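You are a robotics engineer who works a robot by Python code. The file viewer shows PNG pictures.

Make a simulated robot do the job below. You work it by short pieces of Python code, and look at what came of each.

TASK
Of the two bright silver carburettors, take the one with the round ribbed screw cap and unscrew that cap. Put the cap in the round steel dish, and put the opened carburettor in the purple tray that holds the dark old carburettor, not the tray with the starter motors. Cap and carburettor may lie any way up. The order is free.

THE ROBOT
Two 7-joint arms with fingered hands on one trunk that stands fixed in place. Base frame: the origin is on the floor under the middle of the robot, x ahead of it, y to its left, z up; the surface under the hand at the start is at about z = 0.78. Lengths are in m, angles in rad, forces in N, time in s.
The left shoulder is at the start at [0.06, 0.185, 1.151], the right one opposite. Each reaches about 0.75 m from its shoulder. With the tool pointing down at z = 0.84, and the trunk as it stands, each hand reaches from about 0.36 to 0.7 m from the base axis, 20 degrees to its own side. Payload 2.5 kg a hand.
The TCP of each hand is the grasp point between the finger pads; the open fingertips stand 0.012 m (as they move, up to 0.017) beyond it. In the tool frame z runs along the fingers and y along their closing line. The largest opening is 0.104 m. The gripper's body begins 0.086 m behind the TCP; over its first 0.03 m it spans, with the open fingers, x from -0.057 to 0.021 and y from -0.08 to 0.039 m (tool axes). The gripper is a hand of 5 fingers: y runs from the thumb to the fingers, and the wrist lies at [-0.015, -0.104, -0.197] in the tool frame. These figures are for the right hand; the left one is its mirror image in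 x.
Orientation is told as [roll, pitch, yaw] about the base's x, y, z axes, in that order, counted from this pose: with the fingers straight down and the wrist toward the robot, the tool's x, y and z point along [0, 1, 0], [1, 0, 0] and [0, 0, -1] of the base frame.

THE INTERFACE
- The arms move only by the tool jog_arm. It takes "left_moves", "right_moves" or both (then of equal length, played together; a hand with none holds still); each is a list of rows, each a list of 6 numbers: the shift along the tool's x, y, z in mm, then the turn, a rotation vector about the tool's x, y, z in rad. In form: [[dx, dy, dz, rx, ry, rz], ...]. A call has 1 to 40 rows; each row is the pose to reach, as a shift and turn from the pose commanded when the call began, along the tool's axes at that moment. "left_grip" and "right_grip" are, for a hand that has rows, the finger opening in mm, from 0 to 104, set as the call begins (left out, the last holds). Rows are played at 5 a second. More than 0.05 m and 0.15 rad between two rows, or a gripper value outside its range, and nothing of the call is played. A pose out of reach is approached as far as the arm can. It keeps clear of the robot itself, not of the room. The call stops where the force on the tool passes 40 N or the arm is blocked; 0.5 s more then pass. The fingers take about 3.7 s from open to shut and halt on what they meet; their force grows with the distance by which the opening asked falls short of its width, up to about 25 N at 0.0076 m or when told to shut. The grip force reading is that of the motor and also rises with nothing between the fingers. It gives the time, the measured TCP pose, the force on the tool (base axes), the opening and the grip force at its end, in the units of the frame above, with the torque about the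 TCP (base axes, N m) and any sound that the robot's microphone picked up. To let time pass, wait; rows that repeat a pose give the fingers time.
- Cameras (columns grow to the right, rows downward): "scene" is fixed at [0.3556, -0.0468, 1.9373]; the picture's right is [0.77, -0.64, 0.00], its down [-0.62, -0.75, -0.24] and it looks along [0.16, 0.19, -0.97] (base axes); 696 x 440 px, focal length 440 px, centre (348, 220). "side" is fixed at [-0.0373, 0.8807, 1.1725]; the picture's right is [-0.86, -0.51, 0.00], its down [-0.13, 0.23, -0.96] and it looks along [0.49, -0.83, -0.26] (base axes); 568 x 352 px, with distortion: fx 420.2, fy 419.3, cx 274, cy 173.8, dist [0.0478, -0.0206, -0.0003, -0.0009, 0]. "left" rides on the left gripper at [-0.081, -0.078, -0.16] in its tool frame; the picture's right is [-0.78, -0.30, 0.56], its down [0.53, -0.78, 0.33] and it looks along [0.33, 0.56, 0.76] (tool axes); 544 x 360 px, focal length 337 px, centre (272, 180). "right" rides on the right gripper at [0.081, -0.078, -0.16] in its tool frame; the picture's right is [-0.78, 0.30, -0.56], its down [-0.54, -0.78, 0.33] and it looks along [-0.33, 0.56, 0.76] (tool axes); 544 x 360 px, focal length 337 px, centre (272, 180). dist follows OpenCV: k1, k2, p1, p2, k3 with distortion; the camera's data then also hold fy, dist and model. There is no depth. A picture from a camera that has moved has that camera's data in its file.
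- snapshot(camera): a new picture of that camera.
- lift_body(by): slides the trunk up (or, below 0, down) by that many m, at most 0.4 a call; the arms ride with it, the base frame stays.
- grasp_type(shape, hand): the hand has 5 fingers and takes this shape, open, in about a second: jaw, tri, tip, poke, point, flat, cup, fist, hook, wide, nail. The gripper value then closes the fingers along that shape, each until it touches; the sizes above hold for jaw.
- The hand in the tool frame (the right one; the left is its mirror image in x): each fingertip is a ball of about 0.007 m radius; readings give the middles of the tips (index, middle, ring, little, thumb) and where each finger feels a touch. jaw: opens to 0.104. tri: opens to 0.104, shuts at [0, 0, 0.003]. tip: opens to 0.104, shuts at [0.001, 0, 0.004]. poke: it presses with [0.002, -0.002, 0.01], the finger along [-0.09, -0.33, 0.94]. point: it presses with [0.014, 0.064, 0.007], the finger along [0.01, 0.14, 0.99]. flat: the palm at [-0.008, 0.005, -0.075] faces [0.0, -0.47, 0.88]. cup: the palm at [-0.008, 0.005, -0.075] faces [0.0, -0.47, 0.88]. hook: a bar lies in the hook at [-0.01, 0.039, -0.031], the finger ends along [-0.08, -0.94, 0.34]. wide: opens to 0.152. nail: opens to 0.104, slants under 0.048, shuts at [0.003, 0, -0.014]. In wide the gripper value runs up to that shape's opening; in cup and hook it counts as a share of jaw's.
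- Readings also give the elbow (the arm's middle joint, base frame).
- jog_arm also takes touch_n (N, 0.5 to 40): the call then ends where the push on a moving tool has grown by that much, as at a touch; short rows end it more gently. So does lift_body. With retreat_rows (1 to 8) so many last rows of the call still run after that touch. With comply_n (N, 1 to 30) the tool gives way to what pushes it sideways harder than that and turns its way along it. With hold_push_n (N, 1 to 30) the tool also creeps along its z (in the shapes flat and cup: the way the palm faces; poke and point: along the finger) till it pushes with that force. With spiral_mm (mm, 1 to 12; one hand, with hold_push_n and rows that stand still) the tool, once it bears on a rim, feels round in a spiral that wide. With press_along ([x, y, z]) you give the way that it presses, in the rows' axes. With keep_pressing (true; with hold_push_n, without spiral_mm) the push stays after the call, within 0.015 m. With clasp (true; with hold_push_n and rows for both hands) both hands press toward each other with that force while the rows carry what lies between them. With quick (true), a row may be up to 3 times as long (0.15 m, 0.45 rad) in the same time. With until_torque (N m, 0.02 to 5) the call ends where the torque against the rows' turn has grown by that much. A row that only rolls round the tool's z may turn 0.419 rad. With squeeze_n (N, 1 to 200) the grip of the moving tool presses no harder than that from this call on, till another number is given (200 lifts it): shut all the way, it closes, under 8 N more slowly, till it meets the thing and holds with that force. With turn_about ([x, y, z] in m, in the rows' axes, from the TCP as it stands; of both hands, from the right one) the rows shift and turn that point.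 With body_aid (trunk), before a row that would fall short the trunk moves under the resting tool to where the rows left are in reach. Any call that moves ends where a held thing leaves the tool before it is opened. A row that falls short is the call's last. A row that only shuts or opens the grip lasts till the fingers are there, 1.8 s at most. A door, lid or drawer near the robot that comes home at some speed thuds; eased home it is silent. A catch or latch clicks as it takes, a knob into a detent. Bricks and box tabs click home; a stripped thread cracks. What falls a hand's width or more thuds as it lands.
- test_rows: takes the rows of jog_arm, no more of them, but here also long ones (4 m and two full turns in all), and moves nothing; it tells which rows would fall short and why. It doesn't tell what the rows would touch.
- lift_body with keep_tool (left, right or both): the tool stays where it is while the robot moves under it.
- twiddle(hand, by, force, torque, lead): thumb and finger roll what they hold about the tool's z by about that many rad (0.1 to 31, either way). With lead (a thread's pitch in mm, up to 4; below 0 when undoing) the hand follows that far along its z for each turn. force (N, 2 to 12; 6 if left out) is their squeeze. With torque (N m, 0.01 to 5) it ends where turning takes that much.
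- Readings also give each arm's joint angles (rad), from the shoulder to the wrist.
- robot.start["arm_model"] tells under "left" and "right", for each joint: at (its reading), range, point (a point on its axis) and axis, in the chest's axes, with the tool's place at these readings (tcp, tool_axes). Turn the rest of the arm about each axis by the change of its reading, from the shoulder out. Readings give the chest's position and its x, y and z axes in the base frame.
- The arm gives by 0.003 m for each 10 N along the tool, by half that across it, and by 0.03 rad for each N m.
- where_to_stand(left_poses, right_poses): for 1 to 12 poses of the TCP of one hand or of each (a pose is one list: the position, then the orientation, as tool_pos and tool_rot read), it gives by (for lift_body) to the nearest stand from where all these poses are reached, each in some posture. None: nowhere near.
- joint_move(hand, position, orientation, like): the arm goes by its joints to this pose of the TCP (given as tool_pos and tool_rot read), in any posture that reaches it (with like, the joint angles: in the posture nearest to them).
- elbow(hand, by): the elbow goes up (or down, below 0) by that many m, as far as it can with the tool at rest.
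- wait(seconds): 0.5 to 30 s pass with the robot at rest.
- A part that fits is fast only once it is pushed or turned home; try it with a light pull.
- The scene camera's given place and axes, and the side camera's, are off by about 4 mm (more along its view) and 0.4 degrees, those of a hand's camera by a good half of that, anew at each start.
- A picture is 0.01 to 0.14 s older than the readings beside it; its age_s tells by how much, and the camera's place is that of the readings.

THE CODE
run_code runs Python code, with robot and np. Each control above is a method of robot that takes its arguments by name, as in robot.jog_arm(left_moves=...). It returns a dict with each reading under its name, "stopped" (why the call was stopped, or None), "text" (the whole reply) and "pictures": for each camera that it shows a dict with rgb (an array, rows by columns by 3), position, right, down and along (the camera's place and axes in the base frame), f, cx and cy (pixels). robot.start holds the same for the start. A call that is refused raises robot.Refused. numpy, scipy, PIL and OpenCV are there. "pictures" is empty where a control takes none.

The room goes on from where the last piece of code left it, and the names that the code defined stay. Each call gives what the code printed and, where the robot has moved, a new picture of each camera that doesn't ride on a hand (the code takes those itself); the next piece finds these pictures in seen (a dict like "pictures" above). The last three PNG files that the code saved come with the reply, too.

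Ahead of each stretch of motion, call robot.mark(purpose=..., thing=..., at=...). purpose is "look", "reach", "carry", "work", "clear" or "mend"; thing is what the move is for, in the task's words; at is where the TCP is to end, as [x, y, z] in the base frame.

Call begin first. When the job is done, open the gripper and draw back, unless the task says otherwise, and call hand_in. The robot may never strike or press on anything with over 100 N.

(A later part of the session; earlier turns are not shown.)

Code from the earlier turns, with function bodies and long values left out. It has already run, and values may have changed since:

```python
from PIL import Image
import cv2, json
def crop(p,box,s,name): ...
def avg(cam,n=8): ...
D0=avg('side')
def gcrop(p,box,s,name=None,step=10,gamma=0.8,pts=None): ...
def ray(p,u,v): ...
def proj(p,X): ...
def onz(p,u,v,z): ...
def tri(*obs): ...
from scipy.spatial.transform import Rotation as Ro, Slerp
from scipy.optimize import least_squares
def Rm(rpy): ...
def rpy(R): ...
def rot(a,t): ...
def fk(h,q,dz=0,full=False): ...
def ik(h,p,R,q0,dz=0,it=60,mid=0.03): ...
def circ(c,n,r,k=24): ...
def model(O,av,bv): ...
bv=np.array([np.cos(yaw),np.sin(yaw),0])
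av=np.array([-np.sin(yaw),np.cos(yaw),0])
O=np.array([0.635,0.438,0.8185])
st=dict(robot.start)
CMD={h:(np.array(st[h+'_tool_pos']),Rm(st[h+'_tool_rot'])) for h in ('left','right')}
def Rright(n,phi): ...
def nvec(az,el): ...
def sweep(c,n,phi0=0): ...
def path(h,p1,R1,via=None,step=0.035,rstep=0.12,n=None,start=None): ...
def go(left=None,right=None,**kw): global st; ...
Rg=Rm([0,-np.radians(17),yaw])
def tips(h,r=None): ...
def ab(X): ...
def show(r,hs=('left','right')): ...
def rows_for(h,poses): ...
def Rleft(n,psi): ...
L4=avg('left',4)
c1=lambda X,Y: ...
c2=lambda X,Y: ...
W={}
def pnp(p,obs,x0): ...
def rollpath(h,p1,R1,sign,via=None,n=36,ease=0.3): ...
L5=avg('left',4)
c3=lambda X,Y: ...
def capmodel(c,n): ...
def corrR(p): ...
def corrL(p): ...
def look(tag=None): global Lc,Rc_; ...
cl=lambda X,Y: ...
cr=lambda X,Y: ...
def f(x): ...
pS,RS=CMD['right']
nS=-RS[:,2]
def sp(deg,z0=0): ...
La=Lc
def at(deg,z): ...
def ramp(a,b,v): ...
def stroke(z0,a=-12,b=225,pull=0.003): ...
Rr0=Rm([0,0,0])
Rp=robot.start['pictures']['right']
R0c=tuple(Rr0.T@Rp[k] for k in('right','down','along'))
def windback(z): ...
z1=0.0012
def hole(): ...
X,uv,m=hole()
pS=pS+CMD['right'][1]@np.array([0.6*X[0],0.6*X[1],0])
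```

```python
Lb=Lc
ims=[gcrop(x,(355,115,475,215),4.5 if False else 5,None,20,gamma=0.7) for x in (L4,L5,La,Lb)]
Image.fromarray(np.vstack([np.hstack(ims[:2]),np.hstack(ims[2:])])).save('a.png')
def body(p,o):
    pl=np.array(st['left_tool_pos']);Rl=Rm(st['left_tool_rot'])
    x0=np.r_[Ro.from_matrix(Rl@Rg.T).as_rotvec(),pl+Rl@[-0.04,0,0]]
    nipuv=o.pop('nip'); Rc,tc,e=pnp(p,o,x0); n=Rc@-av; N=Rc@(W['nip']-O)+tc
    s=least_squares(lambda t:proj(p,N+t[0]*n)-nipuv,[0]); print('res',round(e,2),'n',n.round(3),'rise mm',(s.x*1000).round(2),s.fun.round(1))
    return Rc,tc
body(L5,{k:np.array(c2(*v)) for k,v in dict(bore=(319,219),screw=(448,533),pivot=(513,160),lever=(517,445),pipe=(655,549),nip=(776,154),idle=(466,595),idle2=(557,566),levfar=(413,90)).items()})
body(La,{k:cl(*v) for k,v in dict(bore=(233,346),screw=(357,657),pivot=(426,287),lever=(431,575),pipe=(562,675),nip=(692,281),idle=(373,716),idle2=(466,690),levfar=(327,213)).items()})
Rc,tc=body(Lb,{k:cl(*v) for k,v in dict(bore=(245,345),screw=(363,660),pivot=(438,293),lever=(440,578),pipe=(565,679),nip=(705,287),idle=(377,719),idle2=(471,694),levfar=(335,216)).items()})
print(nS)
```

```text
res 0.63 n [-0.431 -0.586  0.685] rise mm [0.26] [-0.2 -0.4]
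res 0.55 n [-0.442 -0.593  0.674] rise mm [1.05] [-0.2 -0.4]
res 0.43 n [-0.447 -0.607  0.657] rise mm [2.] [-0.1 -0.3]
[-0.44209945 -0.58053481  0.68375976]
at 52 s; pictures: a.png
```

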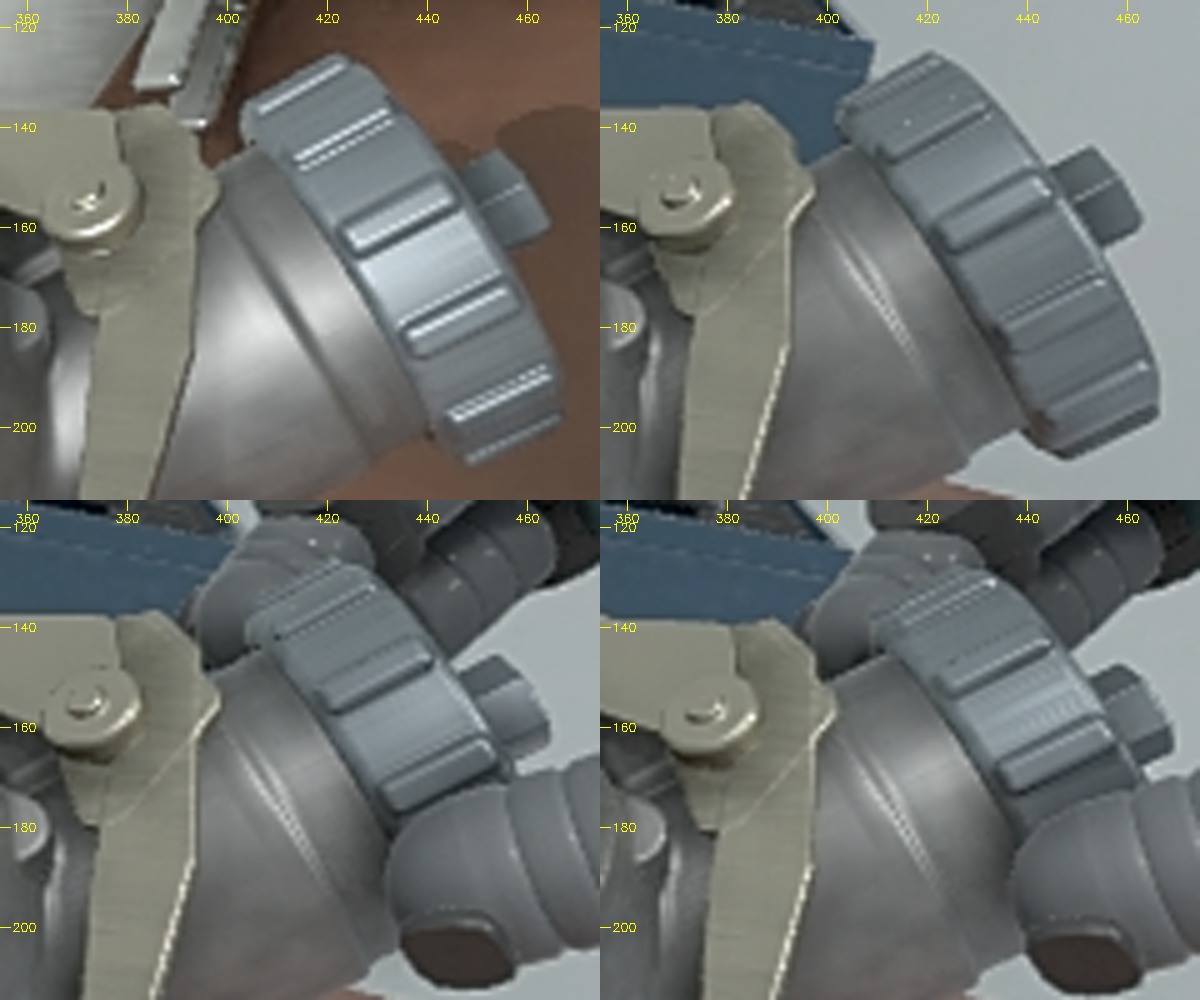

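```python
nN=np.array([-0.446,-0.600,0.664]); nN/=np.linalg.norm(nN)
RS=Ro.align_vectors([nN],[nS])[0].as_matrix()@RS; nS=nN
z1=0.0021
robot.mark(purpose='work',thing='round ribbed screw cap',at=[float(x) for x in pS])
X,m=windback(z1)
if m<-12 and np.linalg.norm(X[:2])<0.004:
    pS=pS+CMD['right'][1]@np.array([0.3*X[0],0.3*X[1],0])
    La=Lb
    stroke(z1,pull=0.0025)
else: look()
```

```text
every row is in reach
right err mm [ 0.1 -3.8 -0.6] rad [-0.002  0.003  0.003]
None 0.0505 [0.9, 0.4, -5.0]
hole [-0.0002 -0.0004 -0.0095] (np.int64(274), np.int64(235)) -30.899075
every row is in reach
right err mm [-1.3 -3.1 -0.2] rad [-0.002 -0.008 -0.003]
t: 62.6
left_tool_pos: [0.5455, 0.1517, 0.9406]
left_tool_rot: [-1.019, -0.564, -0.01]
left_ft_force: [-0.5, 0.0, -4.4]
left_mean force: [-0.47, -0.03, -4.69]
left_ft_torque: [0.11, -0.09, -0.04]
left_width: 0.0506
left_finger_force: 25.0
left_shape: tri
left_fingertips: [[-0.0083, 0.035, 0.0041], [0.0092, 0.034, 0.0037], [0.0244, -0.0043, -0.0647], [0.037, -0.0067, -0.0696], [0.0003, -0.0383, 0.0026]]
left_touch: [[-0.0087, 0.0309, 0.0022], [0.009, 0.0301, 0.0029], -, -, [0.0003, -0.034, 0.0042]]
left_joint angles: [0.386, 0.759, -0.4, 1.459, 2.302, -0.555, -0.681]
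left_elbow: [0.1488, 0.3648, 0.97]
right_tool_pos: [0.4999, 0.0888, 1.0001]
right_tool_rot: [0.82, -0.192, -0.468]
right_ft_force: [-0.7, 0.7, 0.6]
right_mean force: [0.7, 0.04, 0.57]
right_ft_torque: [0.01, 0.01, 0.01]
right_width: 0.0283
right_finger_force: 25.0
right_shape: tri
right_fingertips: [[0.0108, 0.0216, 0.0043], [-0.0105, 0.0217, 0.0044], [-0.0246, -0.004, -0.0649], [-0.0374, -0.006, -0.0701], [-0.0018, -0.025, 0.0014]]
right_touch: [[0.0076, 0.0167, 0.004], [-0.0088, 0.0179, 0.0036], -, -, [-0.0016, -0.0193, 0.002]]
right_joint angles: [1.936, 0.161, -2.11, 1.983, -2.656, 1.239, -0.169]
right_elbow: [0.3143, -0.2122, 1.2393]
right joints allow a turn about the tool's z of: [6.283, -0.175]
axial f 0.04228397488046695
at 63 s; pictures: scene, side, a.png, b.png, c.png
```

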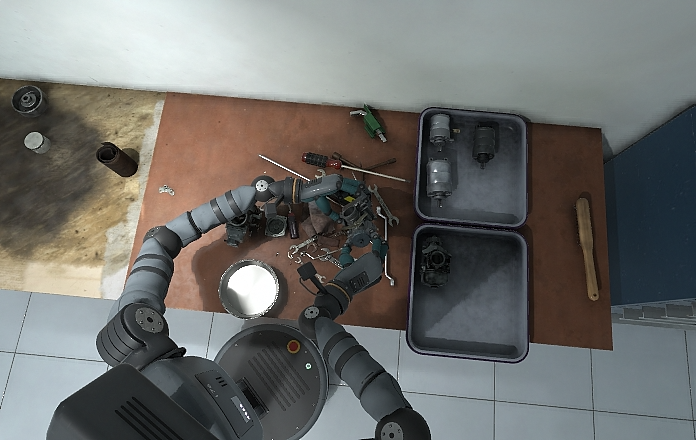

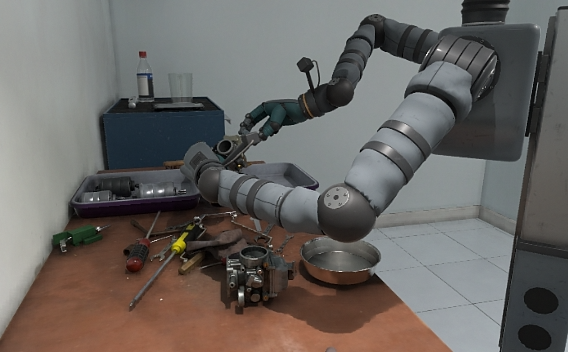

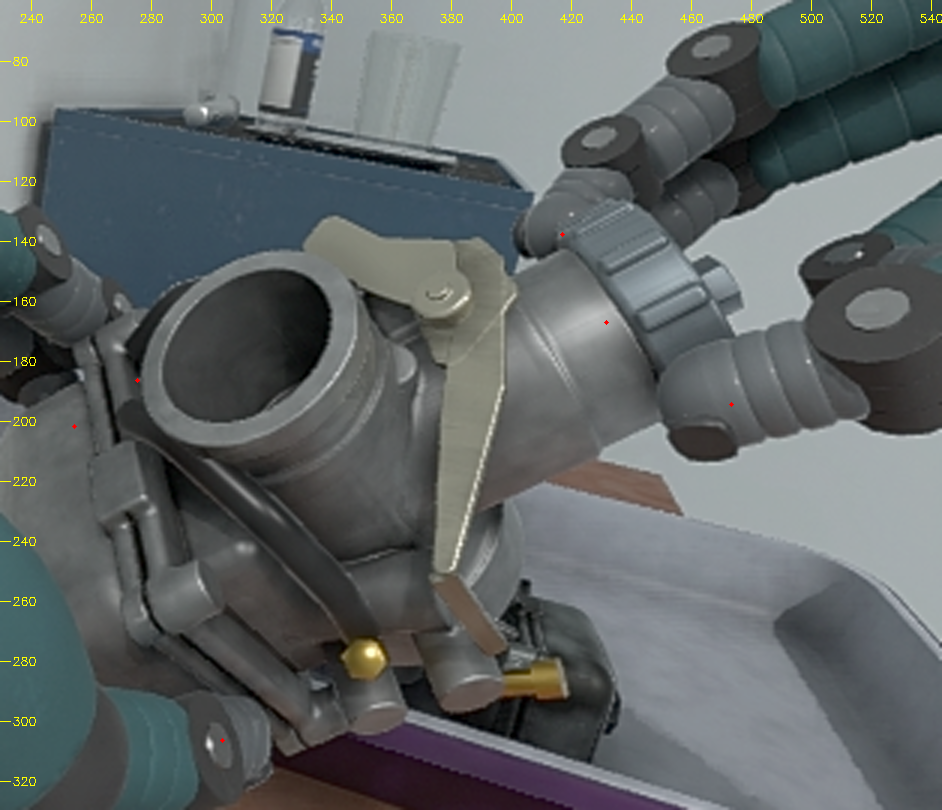

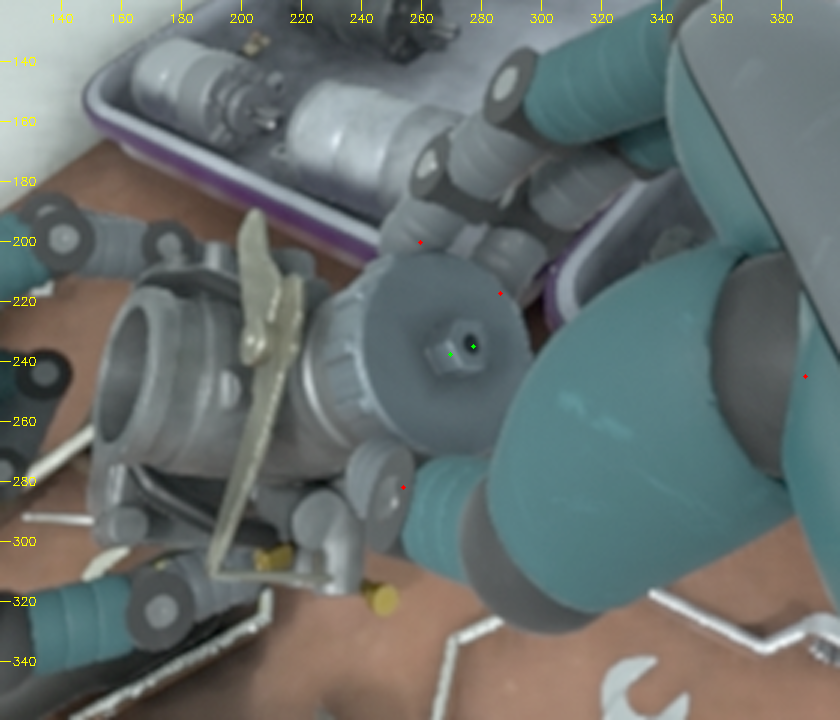

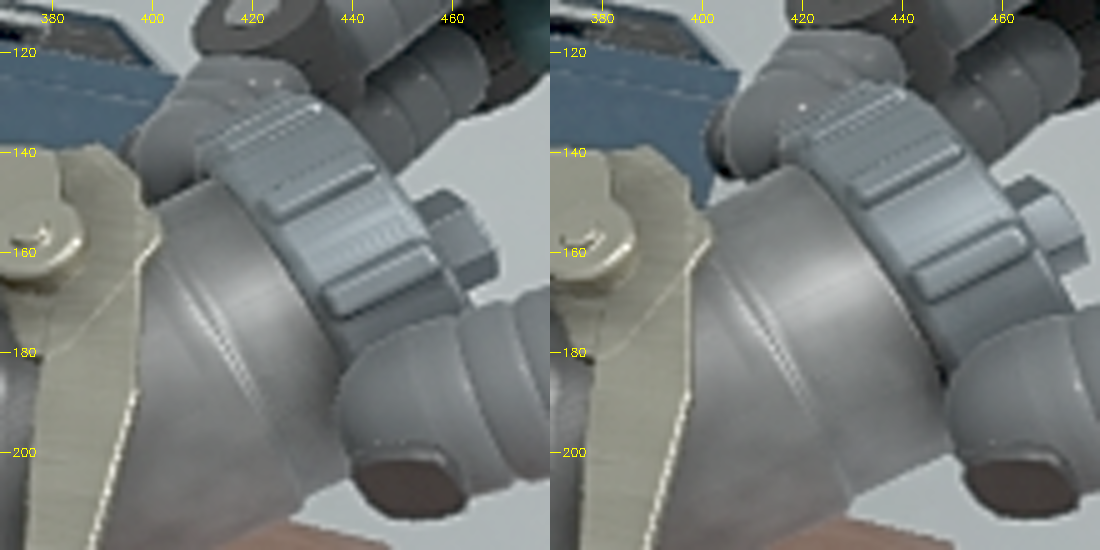

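```python
Sn=avg('scene',4)
# dish rim fit
ptsS=[(218.7,289),(279.3,289),(249,259.5),(249,318.3)]
ptsD=[(299.5,250),(380.5,256),(335,235.3),(345,270.7),(312,239.5),(366,241.7),(315,265),(370,266.5)]
def fr(x):
    return [np.linalg.norm(onz(p,*uv,x[2])[:2]-x[:2])-x[3] for p,U in((Sn,ptsS),(D0,ptsD)) for uv in U]
s=least_squares(fr,[0.228,0.195,0.815,0.073]); print(s.x.round(4),s.fun.round(4)); dish=s.x
C=circ(dish[:3],[0,0,1],dish[3],40)+[(*p,(0,255,0)) for p in circ(np.r_[dish[:2],0.782],[0,0,1],0.062,40)]
Image.fromarray(np.hstack([gcrop(Sn,(200,240,300,340),5,None,20,pts=C),gcrop(D0,(290,205,390,305),5,None,20,pts=C)])).save('a.png')
pN,RN=CMD['right']; pOut=pN+0.035*nS
for o in ([0,0,30],[0,0,50],[0,0,70],[0,0,90],[10,5,40],[12,8,60],[15,10,20]):
    Rd=Rm(np.radians(o)); pd=np.r_[dish[:2]+[0.01,-0.005],0.797]
    ps=path('right',pd,Rd,via=[pOut+0.04*nS+[-0.05,0,-0.02],pd+[0.02,-0.02,0.2],pd+[0,0,0.1]],start=(pOut,RN))
    t=robot.test_rows(right_moves=rows_for('right',[(pOut,RN)]+ps))['text'].split('\n')[0]
    q=st['right_joint angles']
    for p,R in ps: q,e=ik('right',p,R,q,it=20)
    f=fk('right',q,full=True)
    print(o,len(ps),t,'\n    ',q.round(2),round(e,4),'elb',f[2][3].round(2),'wr',f[2][5].round(2),'cam',(p+R@[0.081,-0.078,-0.16]).round(2))
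```

```text
[0.2285 0.191  0.8221 0.0746] [ 0.0011  0.0022 -0.0001 -0.0021  0.0003  0.0008  0.0013 -0.     -0.0027
  0.     -0.0003 -0.0004]
[0, 0, 30] 15 right hand would fall short: row 10, 11, 12, 13, 14, 15, 16 (row 10: the arm would meet the robot's body; short by 0.016 m and 0.052 rad; the last pose is in reach with the trunk moved by 0.05 m; with body_aid the robot looks for a place from which the rows are in reach) 
     [ 1.31 -0.35 -2.05  1.8  -2.56  1.43 -1.25] 0.0002 elb [ 0.3  -0.08  1.08] wr [0.16 0.12 0.99] cam [0.13 0.22 0.96]
[0, 0, 50] 16 every row is in reach 
     [ 1.48 -0.31 -2.14  1.87 -2.57  1.09 -1.4 ] 0.0001 elb [ 0.31 -0.09  1.12] wr [0.18 0.1  0.99] cam [0.13 0.18 0.96]
[0, 0, 70] 19 every row is in reach 
     [ 1.48 -0.19 -2.12  1.85 -2.55  0.8  -1.8 ] 0.0001 elb [ 0.32 -0.12  1.12] wr [0.22 0.08 0.99] cam [0.14 0.14 0.96]
[0, 0, 90] 22 every row is in reach 
     [ 1.53 -0.16 -2.14  1.76 -2.28  0.49 -2.32] 0.0 elb [ 0.32 -0.13  1.13] wr [0.25 0.08 0.99] cam [0.16 0.11 0.96]
[10, 5, 40] 15 every row is in reach 
     [ 1.49 -0.25 -2.12  1.85 -2.48  0.99 -1.24] 0.0001 elb [ 0.32 -0.1   1.12] wr [0.2  0.09 1.  ] cam [0.16 0.19 0.97]
[12, 8, 60] 18 every row is in reach 
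     [ 1.52 -0.19 -2.11  1.75 -2.23  0.67 -1.77] 0.0001 elb [ 0.32 -0.12  1.13] wr [0.25 0.09 1.  ] cam [0.17 0.16 0.98]
[15, 10, 20] 15 every row is in reach 
     [ 1.46 -0.27 -2.09  1.84 -2.41  1.12 -0.93] 0.0001 elb [ 0.31 -0.1   1.11] wr [0.19 0.1  1.  ] cam [0.18 0.2  0.98]
at 63 s; pictures: scene, side, a.png
```

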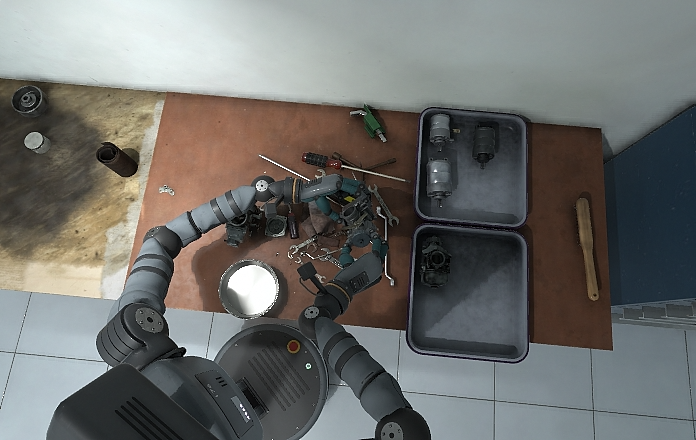

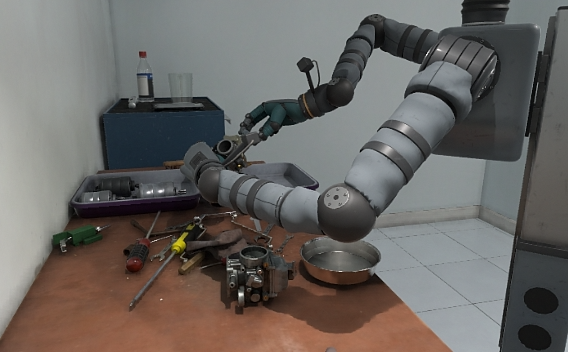

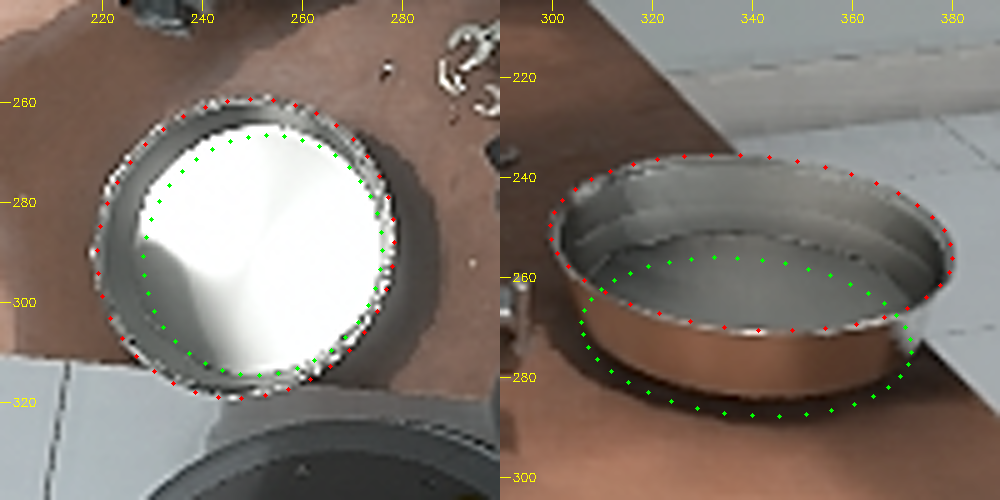

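```python
pd=np.array([0.234,0.19,0.794])
robot.mark(purpose='carry',thing='round ribbed screw cap',at=[float(x) for x in pd])
r=go(right=[(pN+d*nS,RN) for d in (0.003,0.007,0.012,0.017,0.022,0.027,0.031)],touch_n=6); show(r); look()
```

```text
right err mm [-0.2 -0.6 -1.2] rad [-0.001 -0.006  0.001]
t: 64.5
left_tool_pos: [0.5455, 0.1516, 0.9406]
left_tool_rot: [-1.019, -0.562, -0.008]
left_ft_force: [0.0, 0.1, -5.2]
left_ft_torque: [0.1, -0.04, -0.02]
left_width: 0.0507
left_finger_force: 24.7
left_shape: tri
left_fingertips: [[-0.0083, 0.035, 0.0041], [0.0106, 0.0334, 0.0044], [0.0244, -0.0043, -0.0647], [0.037, -0.0067, -0.0696], [-0.001, -0.0389, 0.003]]
left_touch: [[-0.009, 0.0317, 0.0018], [0.0096, 0.0294, 0.0035], -, -, [-0.001, -0.033, 0.0043]]
left_joint angles: [0.386, 0.761, -0.4, 1.459, 2.302, -0.555, -0.677]
left_elbow: [0.1488, 0.3648, 0.97]
right_tool_pos: [0.4872, 0.0727, 1.0196]
right_tool_rot: [0.823, -0.189, -0.47]
right_ft_force: [0.4, 0.3, 0.3]
right_ft_torque: [-0.02, -0.01, 0.01]
right_width: 0.0289
right_finger_force: 24.7
right_shape: tri
right_fingertips: [[0.0086, 0.0215, 0.0045], [-0.0105, 0.0217, 0.0044], [-0.0246, -0.004, -0.0649], [-0.0374, -0.006, -0.0701], [-0.0002, -0.0248, 0.0026]]
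right_touch: [[0.0072, 0.0183, 0.0042], [-0.0085, 0.0181, 0.0041], -, -, [0.0011, -0.0202, 0.003]]
right_joint angles: [2.014, 0.229, -2.103, 2.094, -2.618, 1.255, -0.168]
right_elbow: [0.3091, -0.2291, 1.2565]
right joints allow a turn about the tool's z of: [6.283, -0.175]
at 65 s; pictures: scene, side, a.png, b.png
```

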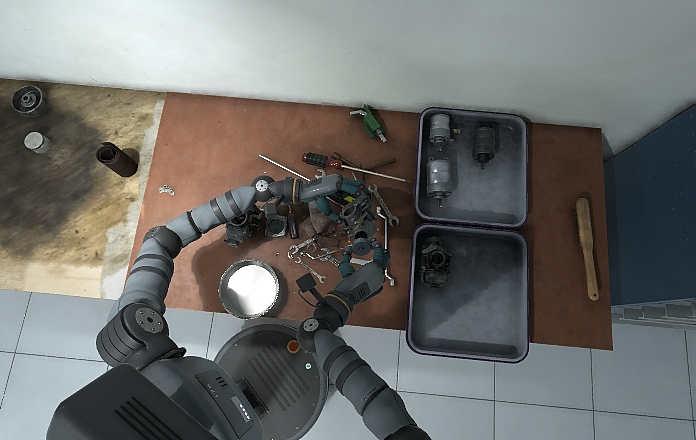

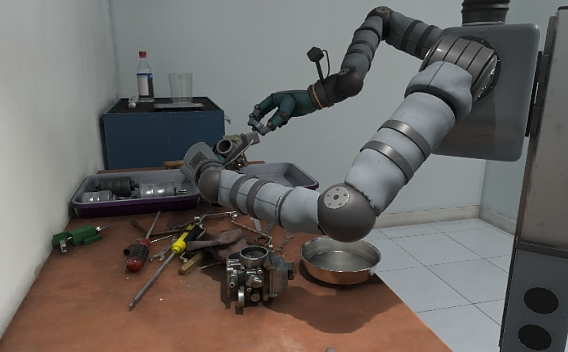

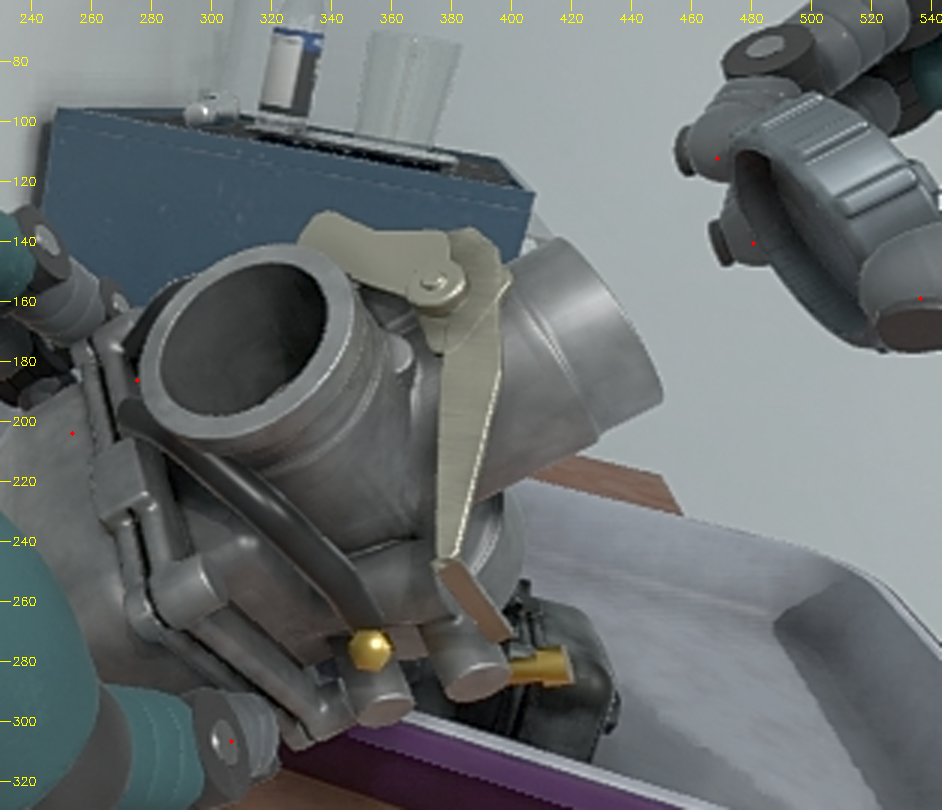

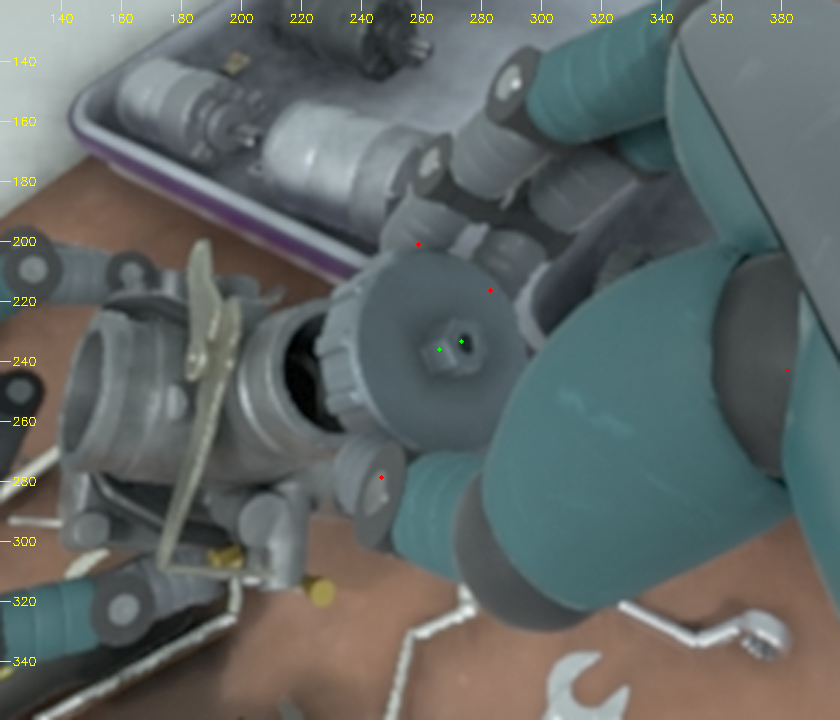

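```python
Lx=corrL(avg('left',3))
a=cv2.cvtColor(Lc['rgb'][130:310,270:420],cv2.COLOR_RGB2GRAY).astype(np.float32); b=cv2.cvtColor(Lx['rgb'][130:310,270:420],cv2.COLOR_RGB2GRAY).astype(np.float32)
print(cv2.phaseCorrelate(a,b),np.abs(a-b).mean())
o={k:cl(*v) for k,v in dict(bore=(246,340),screw=(370,650),pivot=(434,283),lever=(446,561),pipe=(570,664),nip=(692,281),idle=(385,711),idle2=(478,684),levfar=(327,211)).items()}
Rc,tc=body(Lc,o)
pl=np.array(st['left_tool_pos']);Rl=Rm(st['left_tool_rot'])
for t in st['left_touch']:
    if t is not None and len(t)==3:
        X=Rc.T@(pl+Rl@np.array(t)-tc); print(np.round([X@av,X@bv,X[2]],4))
for t in tips('left'):
    X=Rc.T@(t-tc); print('tip',np.round([X@av,X@bv,X[2]],4))
gcrop(avg('scene',6),(310,165,400,255),10,'a.png',20,gamma=0.6)
gcrop(Rc_,(0,140,260,360),4,'b.png',20,gamma=0.7);
```

```text
((-0.007476611319688686, 0.005786999589503239), 0.9979386063372647) 0.92203707
res 0.86 n [-0.41  -0.615  0.674] rise mm [0.98] [-1.2 -2.1]
[0.0302 0.0346 0.0066]
[0.0485 0.0335 0.0025]
[ 0.0389 -0.0274 -0.012 ]
tip [0.0306 0.0383 0.0051]
tip [0.0493 0.0377 0.0024]
tip [ 0.0716 -0.0145  0.0587]
tip [ 0.0847 -0.0175  0.0615]
tip [ 0.0392 -0.0334 -0.0121]
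at 65 s; pictures: a.png, b.png
```

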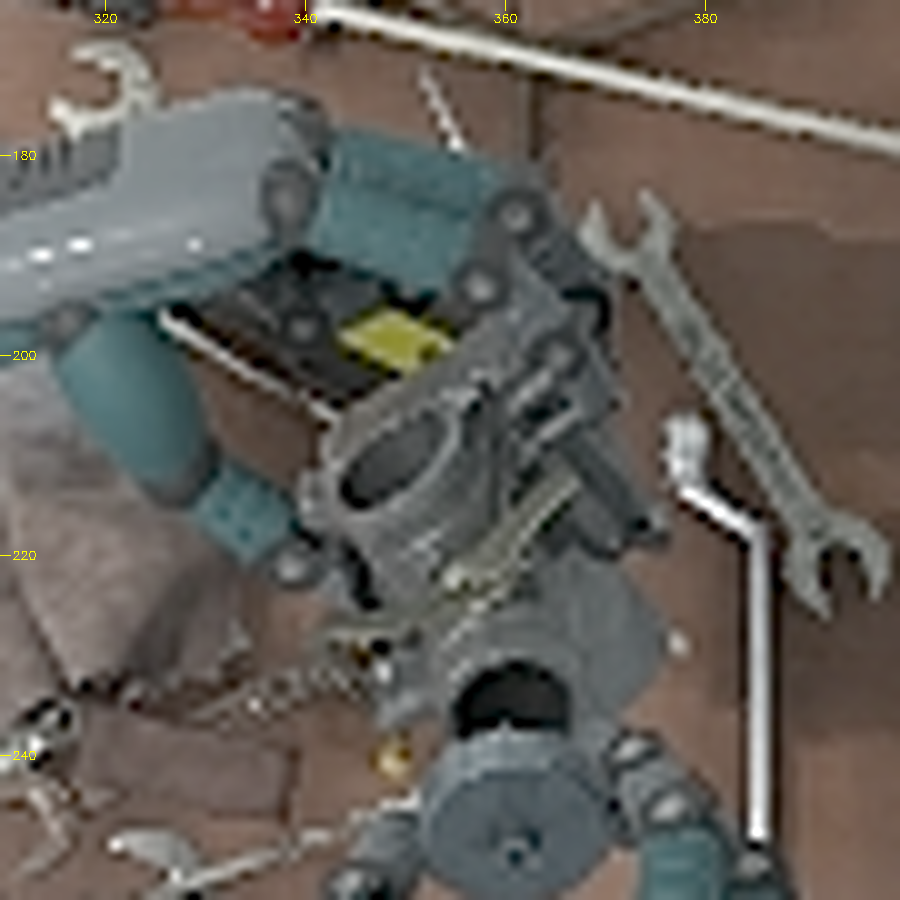

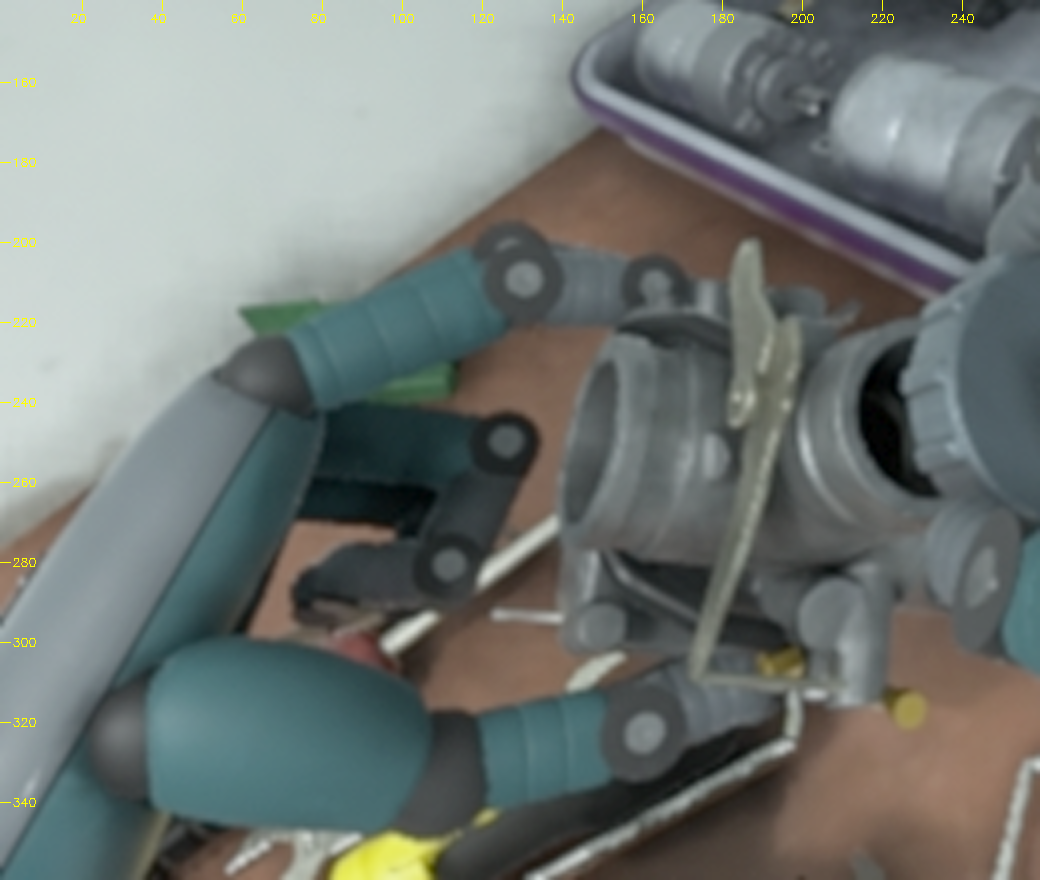

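```python
Rd=Rm(np.radians([4,2,62])); pA=np.array([0.234,0.19,0.822])
pN,RN=CMD['right']
ps=path('right',pA,Rd,via=[pN+[-0.10,-0.04,0.0],pA+[0.02,-0.05,0.16],pA+[0,0,0.08]],step=0.03)
hp=np.array([[0,0,0],[0.02,0.05,-0.04],[-0.05,0.04,-0.05],[0.02,0.04,-0.09],[-0.05,0.03,-0.09],[0.02,-0.06,-0.08],[0.081,-0.078,-0.16],[-0.015,-0.104,-0.197]])
lp=np.array([pl+Rl@np.array(v) for v in([-0.081,-0.078,-0.16],[-0.04,-0.08,-0.16],[0.015,-0.104,-0.197],[-0.02,-0.06,-0.08])]+[np.array(st['left_elbow'])*t+(1-t)*(pl+Rl@[0.015,-0.104,-0.197]) for t in(0.25,0.5,0.75,1)])
dmin=min(np.linalg.norm((p+hp@R.T)[:,None]-lp[None],axis=2).min() for p,R in ps); print(len(ps),dmin)
t=robot.test_rows(right_moves=rows_for('right',ps+[(pA-[0,0,0.032],Rd)]))['text'].split('\n')[0]; print(t)
assert t.startswith('every') and dmin>0.09
robot.mark(purpose='carry',thing='round ribbed screw cap',at=[float(x) for x in pd])
r=go(right=ps); show(r); look()
gcrop(Rc_,(0,0,544,360),2,'b.png',50,pts=circ(dish[:3],[0,0,1],dish[3],40))
gcrop(avg('side',3),(280,190,400,300),8,'c.png',20,pts=tips('right'));
```

```text
18 0.1223912447282864
every row is in reach
right err mm [ 0.7 -2.2 -0.2] rad [ 0.004  0.001 -0.002]
t: 68.6
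left_tool_pos: [0.5454, 0.1516, 0.9404]
left_tool_rot: [-1.02, -0.561, -0.007]
left_ft_force: [-0.5, 0.3, -5.0]
left_ft_torque: [0.06, -0.02, 0.01]
left_width: 0.0504
left_finger_force: 25.0
left_shape: tri
left_fingertips: [[-0.0083, 0.035, 0.0041], [0.0106, 0.0334, 0.0044], [0.0244, -0.0043, -0.0647], [0.037, -0.0067, -0.0696], [0.001, -0.0381, 0.0029]]
left_touch: [[-0.0087, 0.0312, 0.0023], [0.0096, 0.0302, 0.0035], -, -, [0.0002, -0.0339, 0.0039]]
left_joint angles: [0.387, 0.759, -0.403, 1.457, 2.302, -0.553, -0.677]
left_elbow: [0.1488, 0.3648, 0.97]
right_tool_pos: [0.2347, 0.1878, 0.8218]
right_tool_rot: [0.071, 0.039, 1.084]
right_ft_force: [0.1, 0.2, -0.6]
right_ft_torque: [0.03, 0.02, 0.01]
right_width: 0.0288
right_finger_force: 25.1
right_shape: tri
right_fingertips: [[0.0086, 0.0215, 0.0045], [-0.0105, 0.0217, 0.0044], [-0.0246, -0.004, -0.0649], [-0.0374, -0.006, -0.0701], [-0.0002, -0.0248, 0.0026]]
right_touch: [[0.0072, 0.0177, 0.0036], [-0.0089, 0.0179, 0.0047], -, -, [0.0012, -0.0204, 0.0026]]
right_joint angles: [1.478, -0.164, -2.012, 1.908, -2.442, 0.923, -1.747]
right_elbow: [0.3229, -0.1201, 1.1174]
right joints allow a turn about the tool's z of: [0.698, -0.524]
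at 69 s; pictures: scene, side, a.png, b.png, c.png
```

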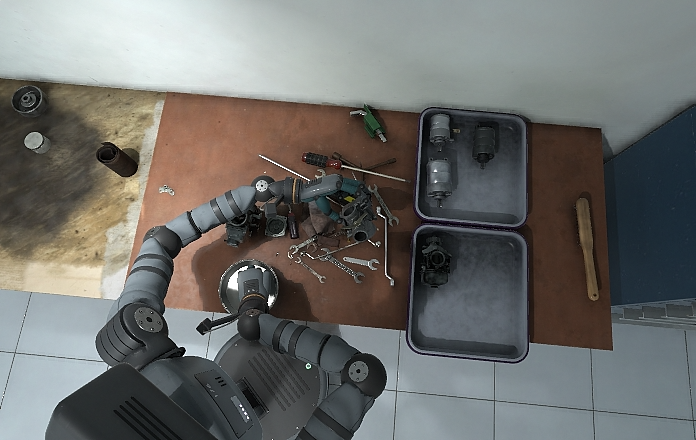

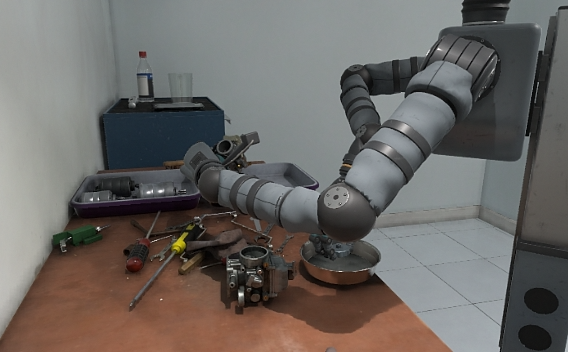

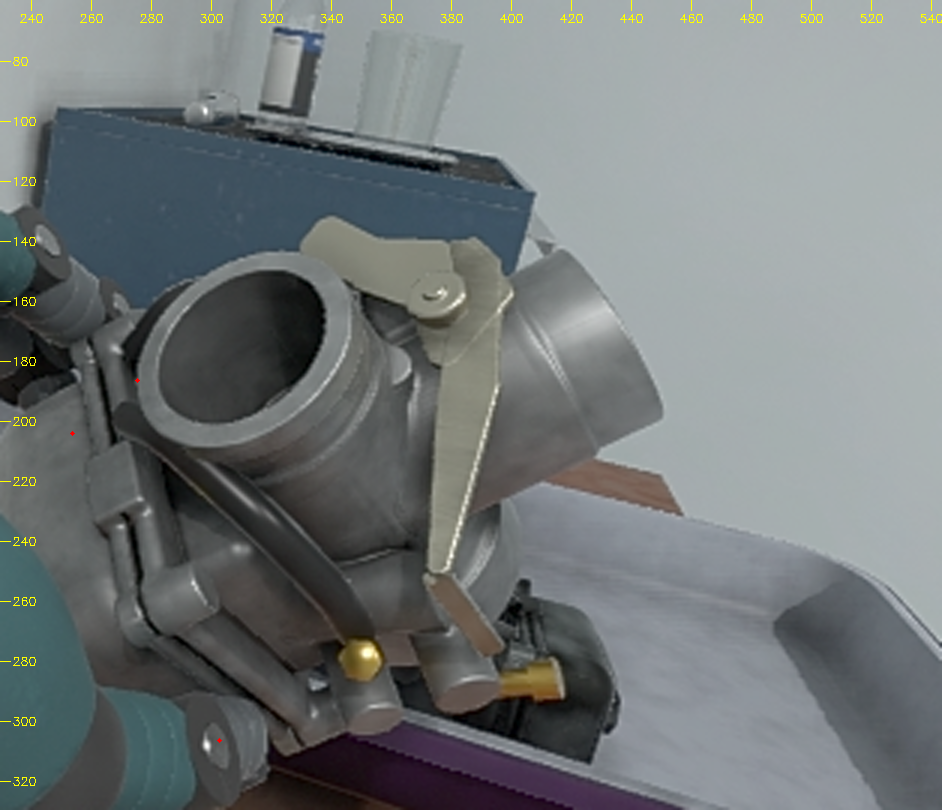

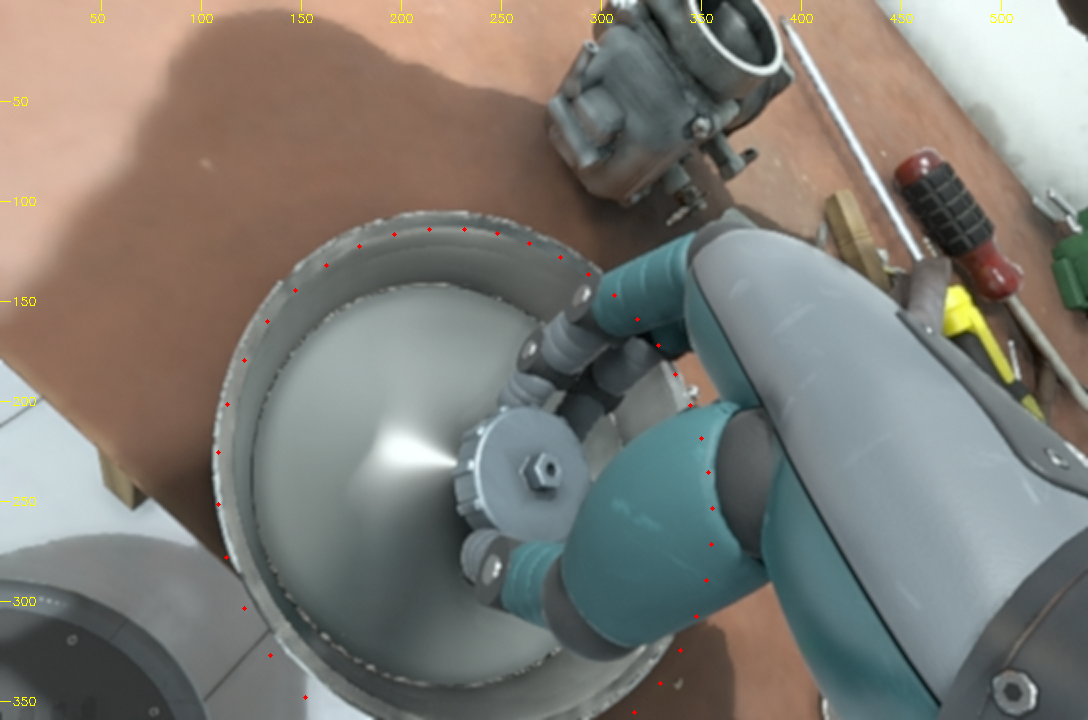

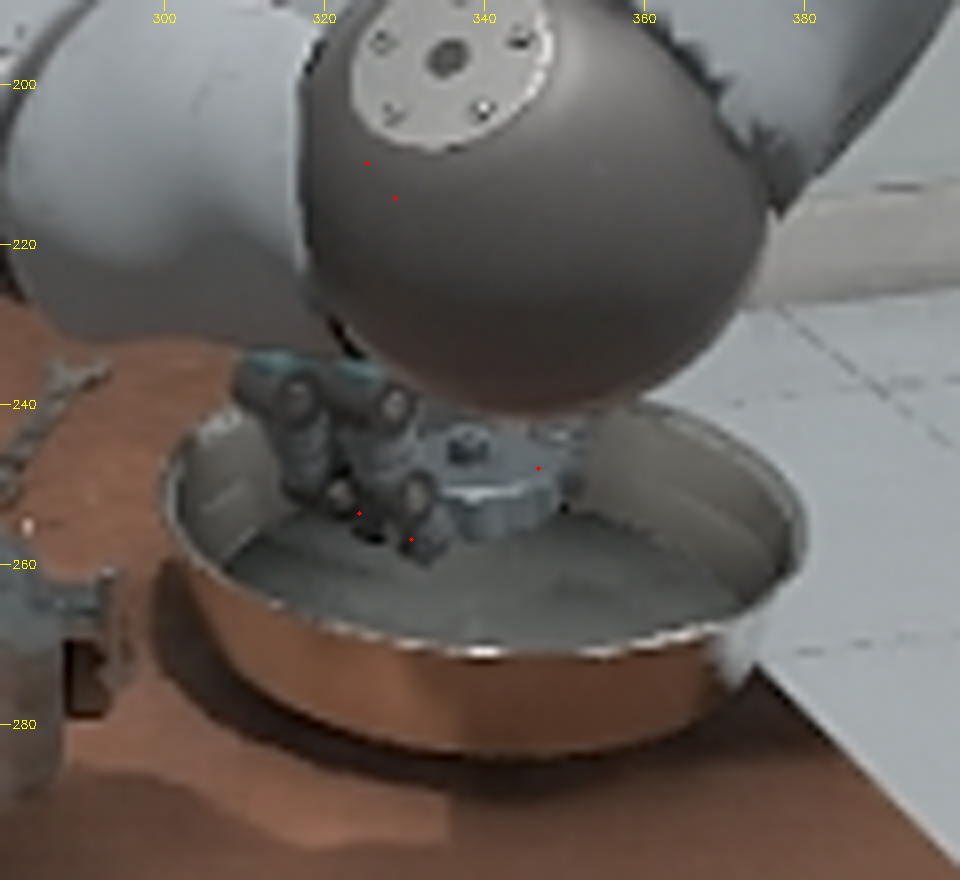

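```python
pN,RN=CMD['right']
ps=[(pN+np.array([-0.002,0.005,-0.032])*k/10,RN) for k in range(1,11)]
r=go(right=ps,touch_n=2.5); show(r,['right']); look()
gcrop(avg('side',3),(280,190,400,300),8,'c.png',20,pts=tips('right'));
```

```text
right err mm [ 0.6 -3.5 17.5] rad [0.003 0.002 0.   ]
t: 70.5
right_tool_pos: [0.2326, 0.1915, 0.8075]
right_tool_rot: [0.072, 0.038, 1.082]
right_ft_force: [0.5, -0.1, 2.0]
right_ft_torque: [0.05, -0.03, 0.02]
right_width: 0.0288
right_finger_force: 25.0
right_shape: tri
right_fingertips: [[0.0094, 0.0212, 0.0036], [-0.008, 0.0215, 0.0039], [-0.0246, -0.004, -0.0649], [-0.0374, -0.006, -0.0701], [-0.0006, -0.0252, 0.0032]]
right_touch: [[0.0068, 0.0167, 0.0045], [-0.007, 0.0186, 0.0052], -, -, [-0.0001, -0.0212, 0.0039]]
right_joint angles: [1.302, -0.122, -1.944, 1.873, -2.505, 1.009, -1.885]
right_elbow: [0.316, -0.133, 1.0713]
right joints allow a turn about the tool's z of: [0.698, -0.524]
stopped in row 7 (right hand): the force on the tool changed by as much as was asked; the commanded pose now lies on the row's line, as far along as the tool got
at 70 s; pictures: scene, side, a.png, b.png, c.png
```

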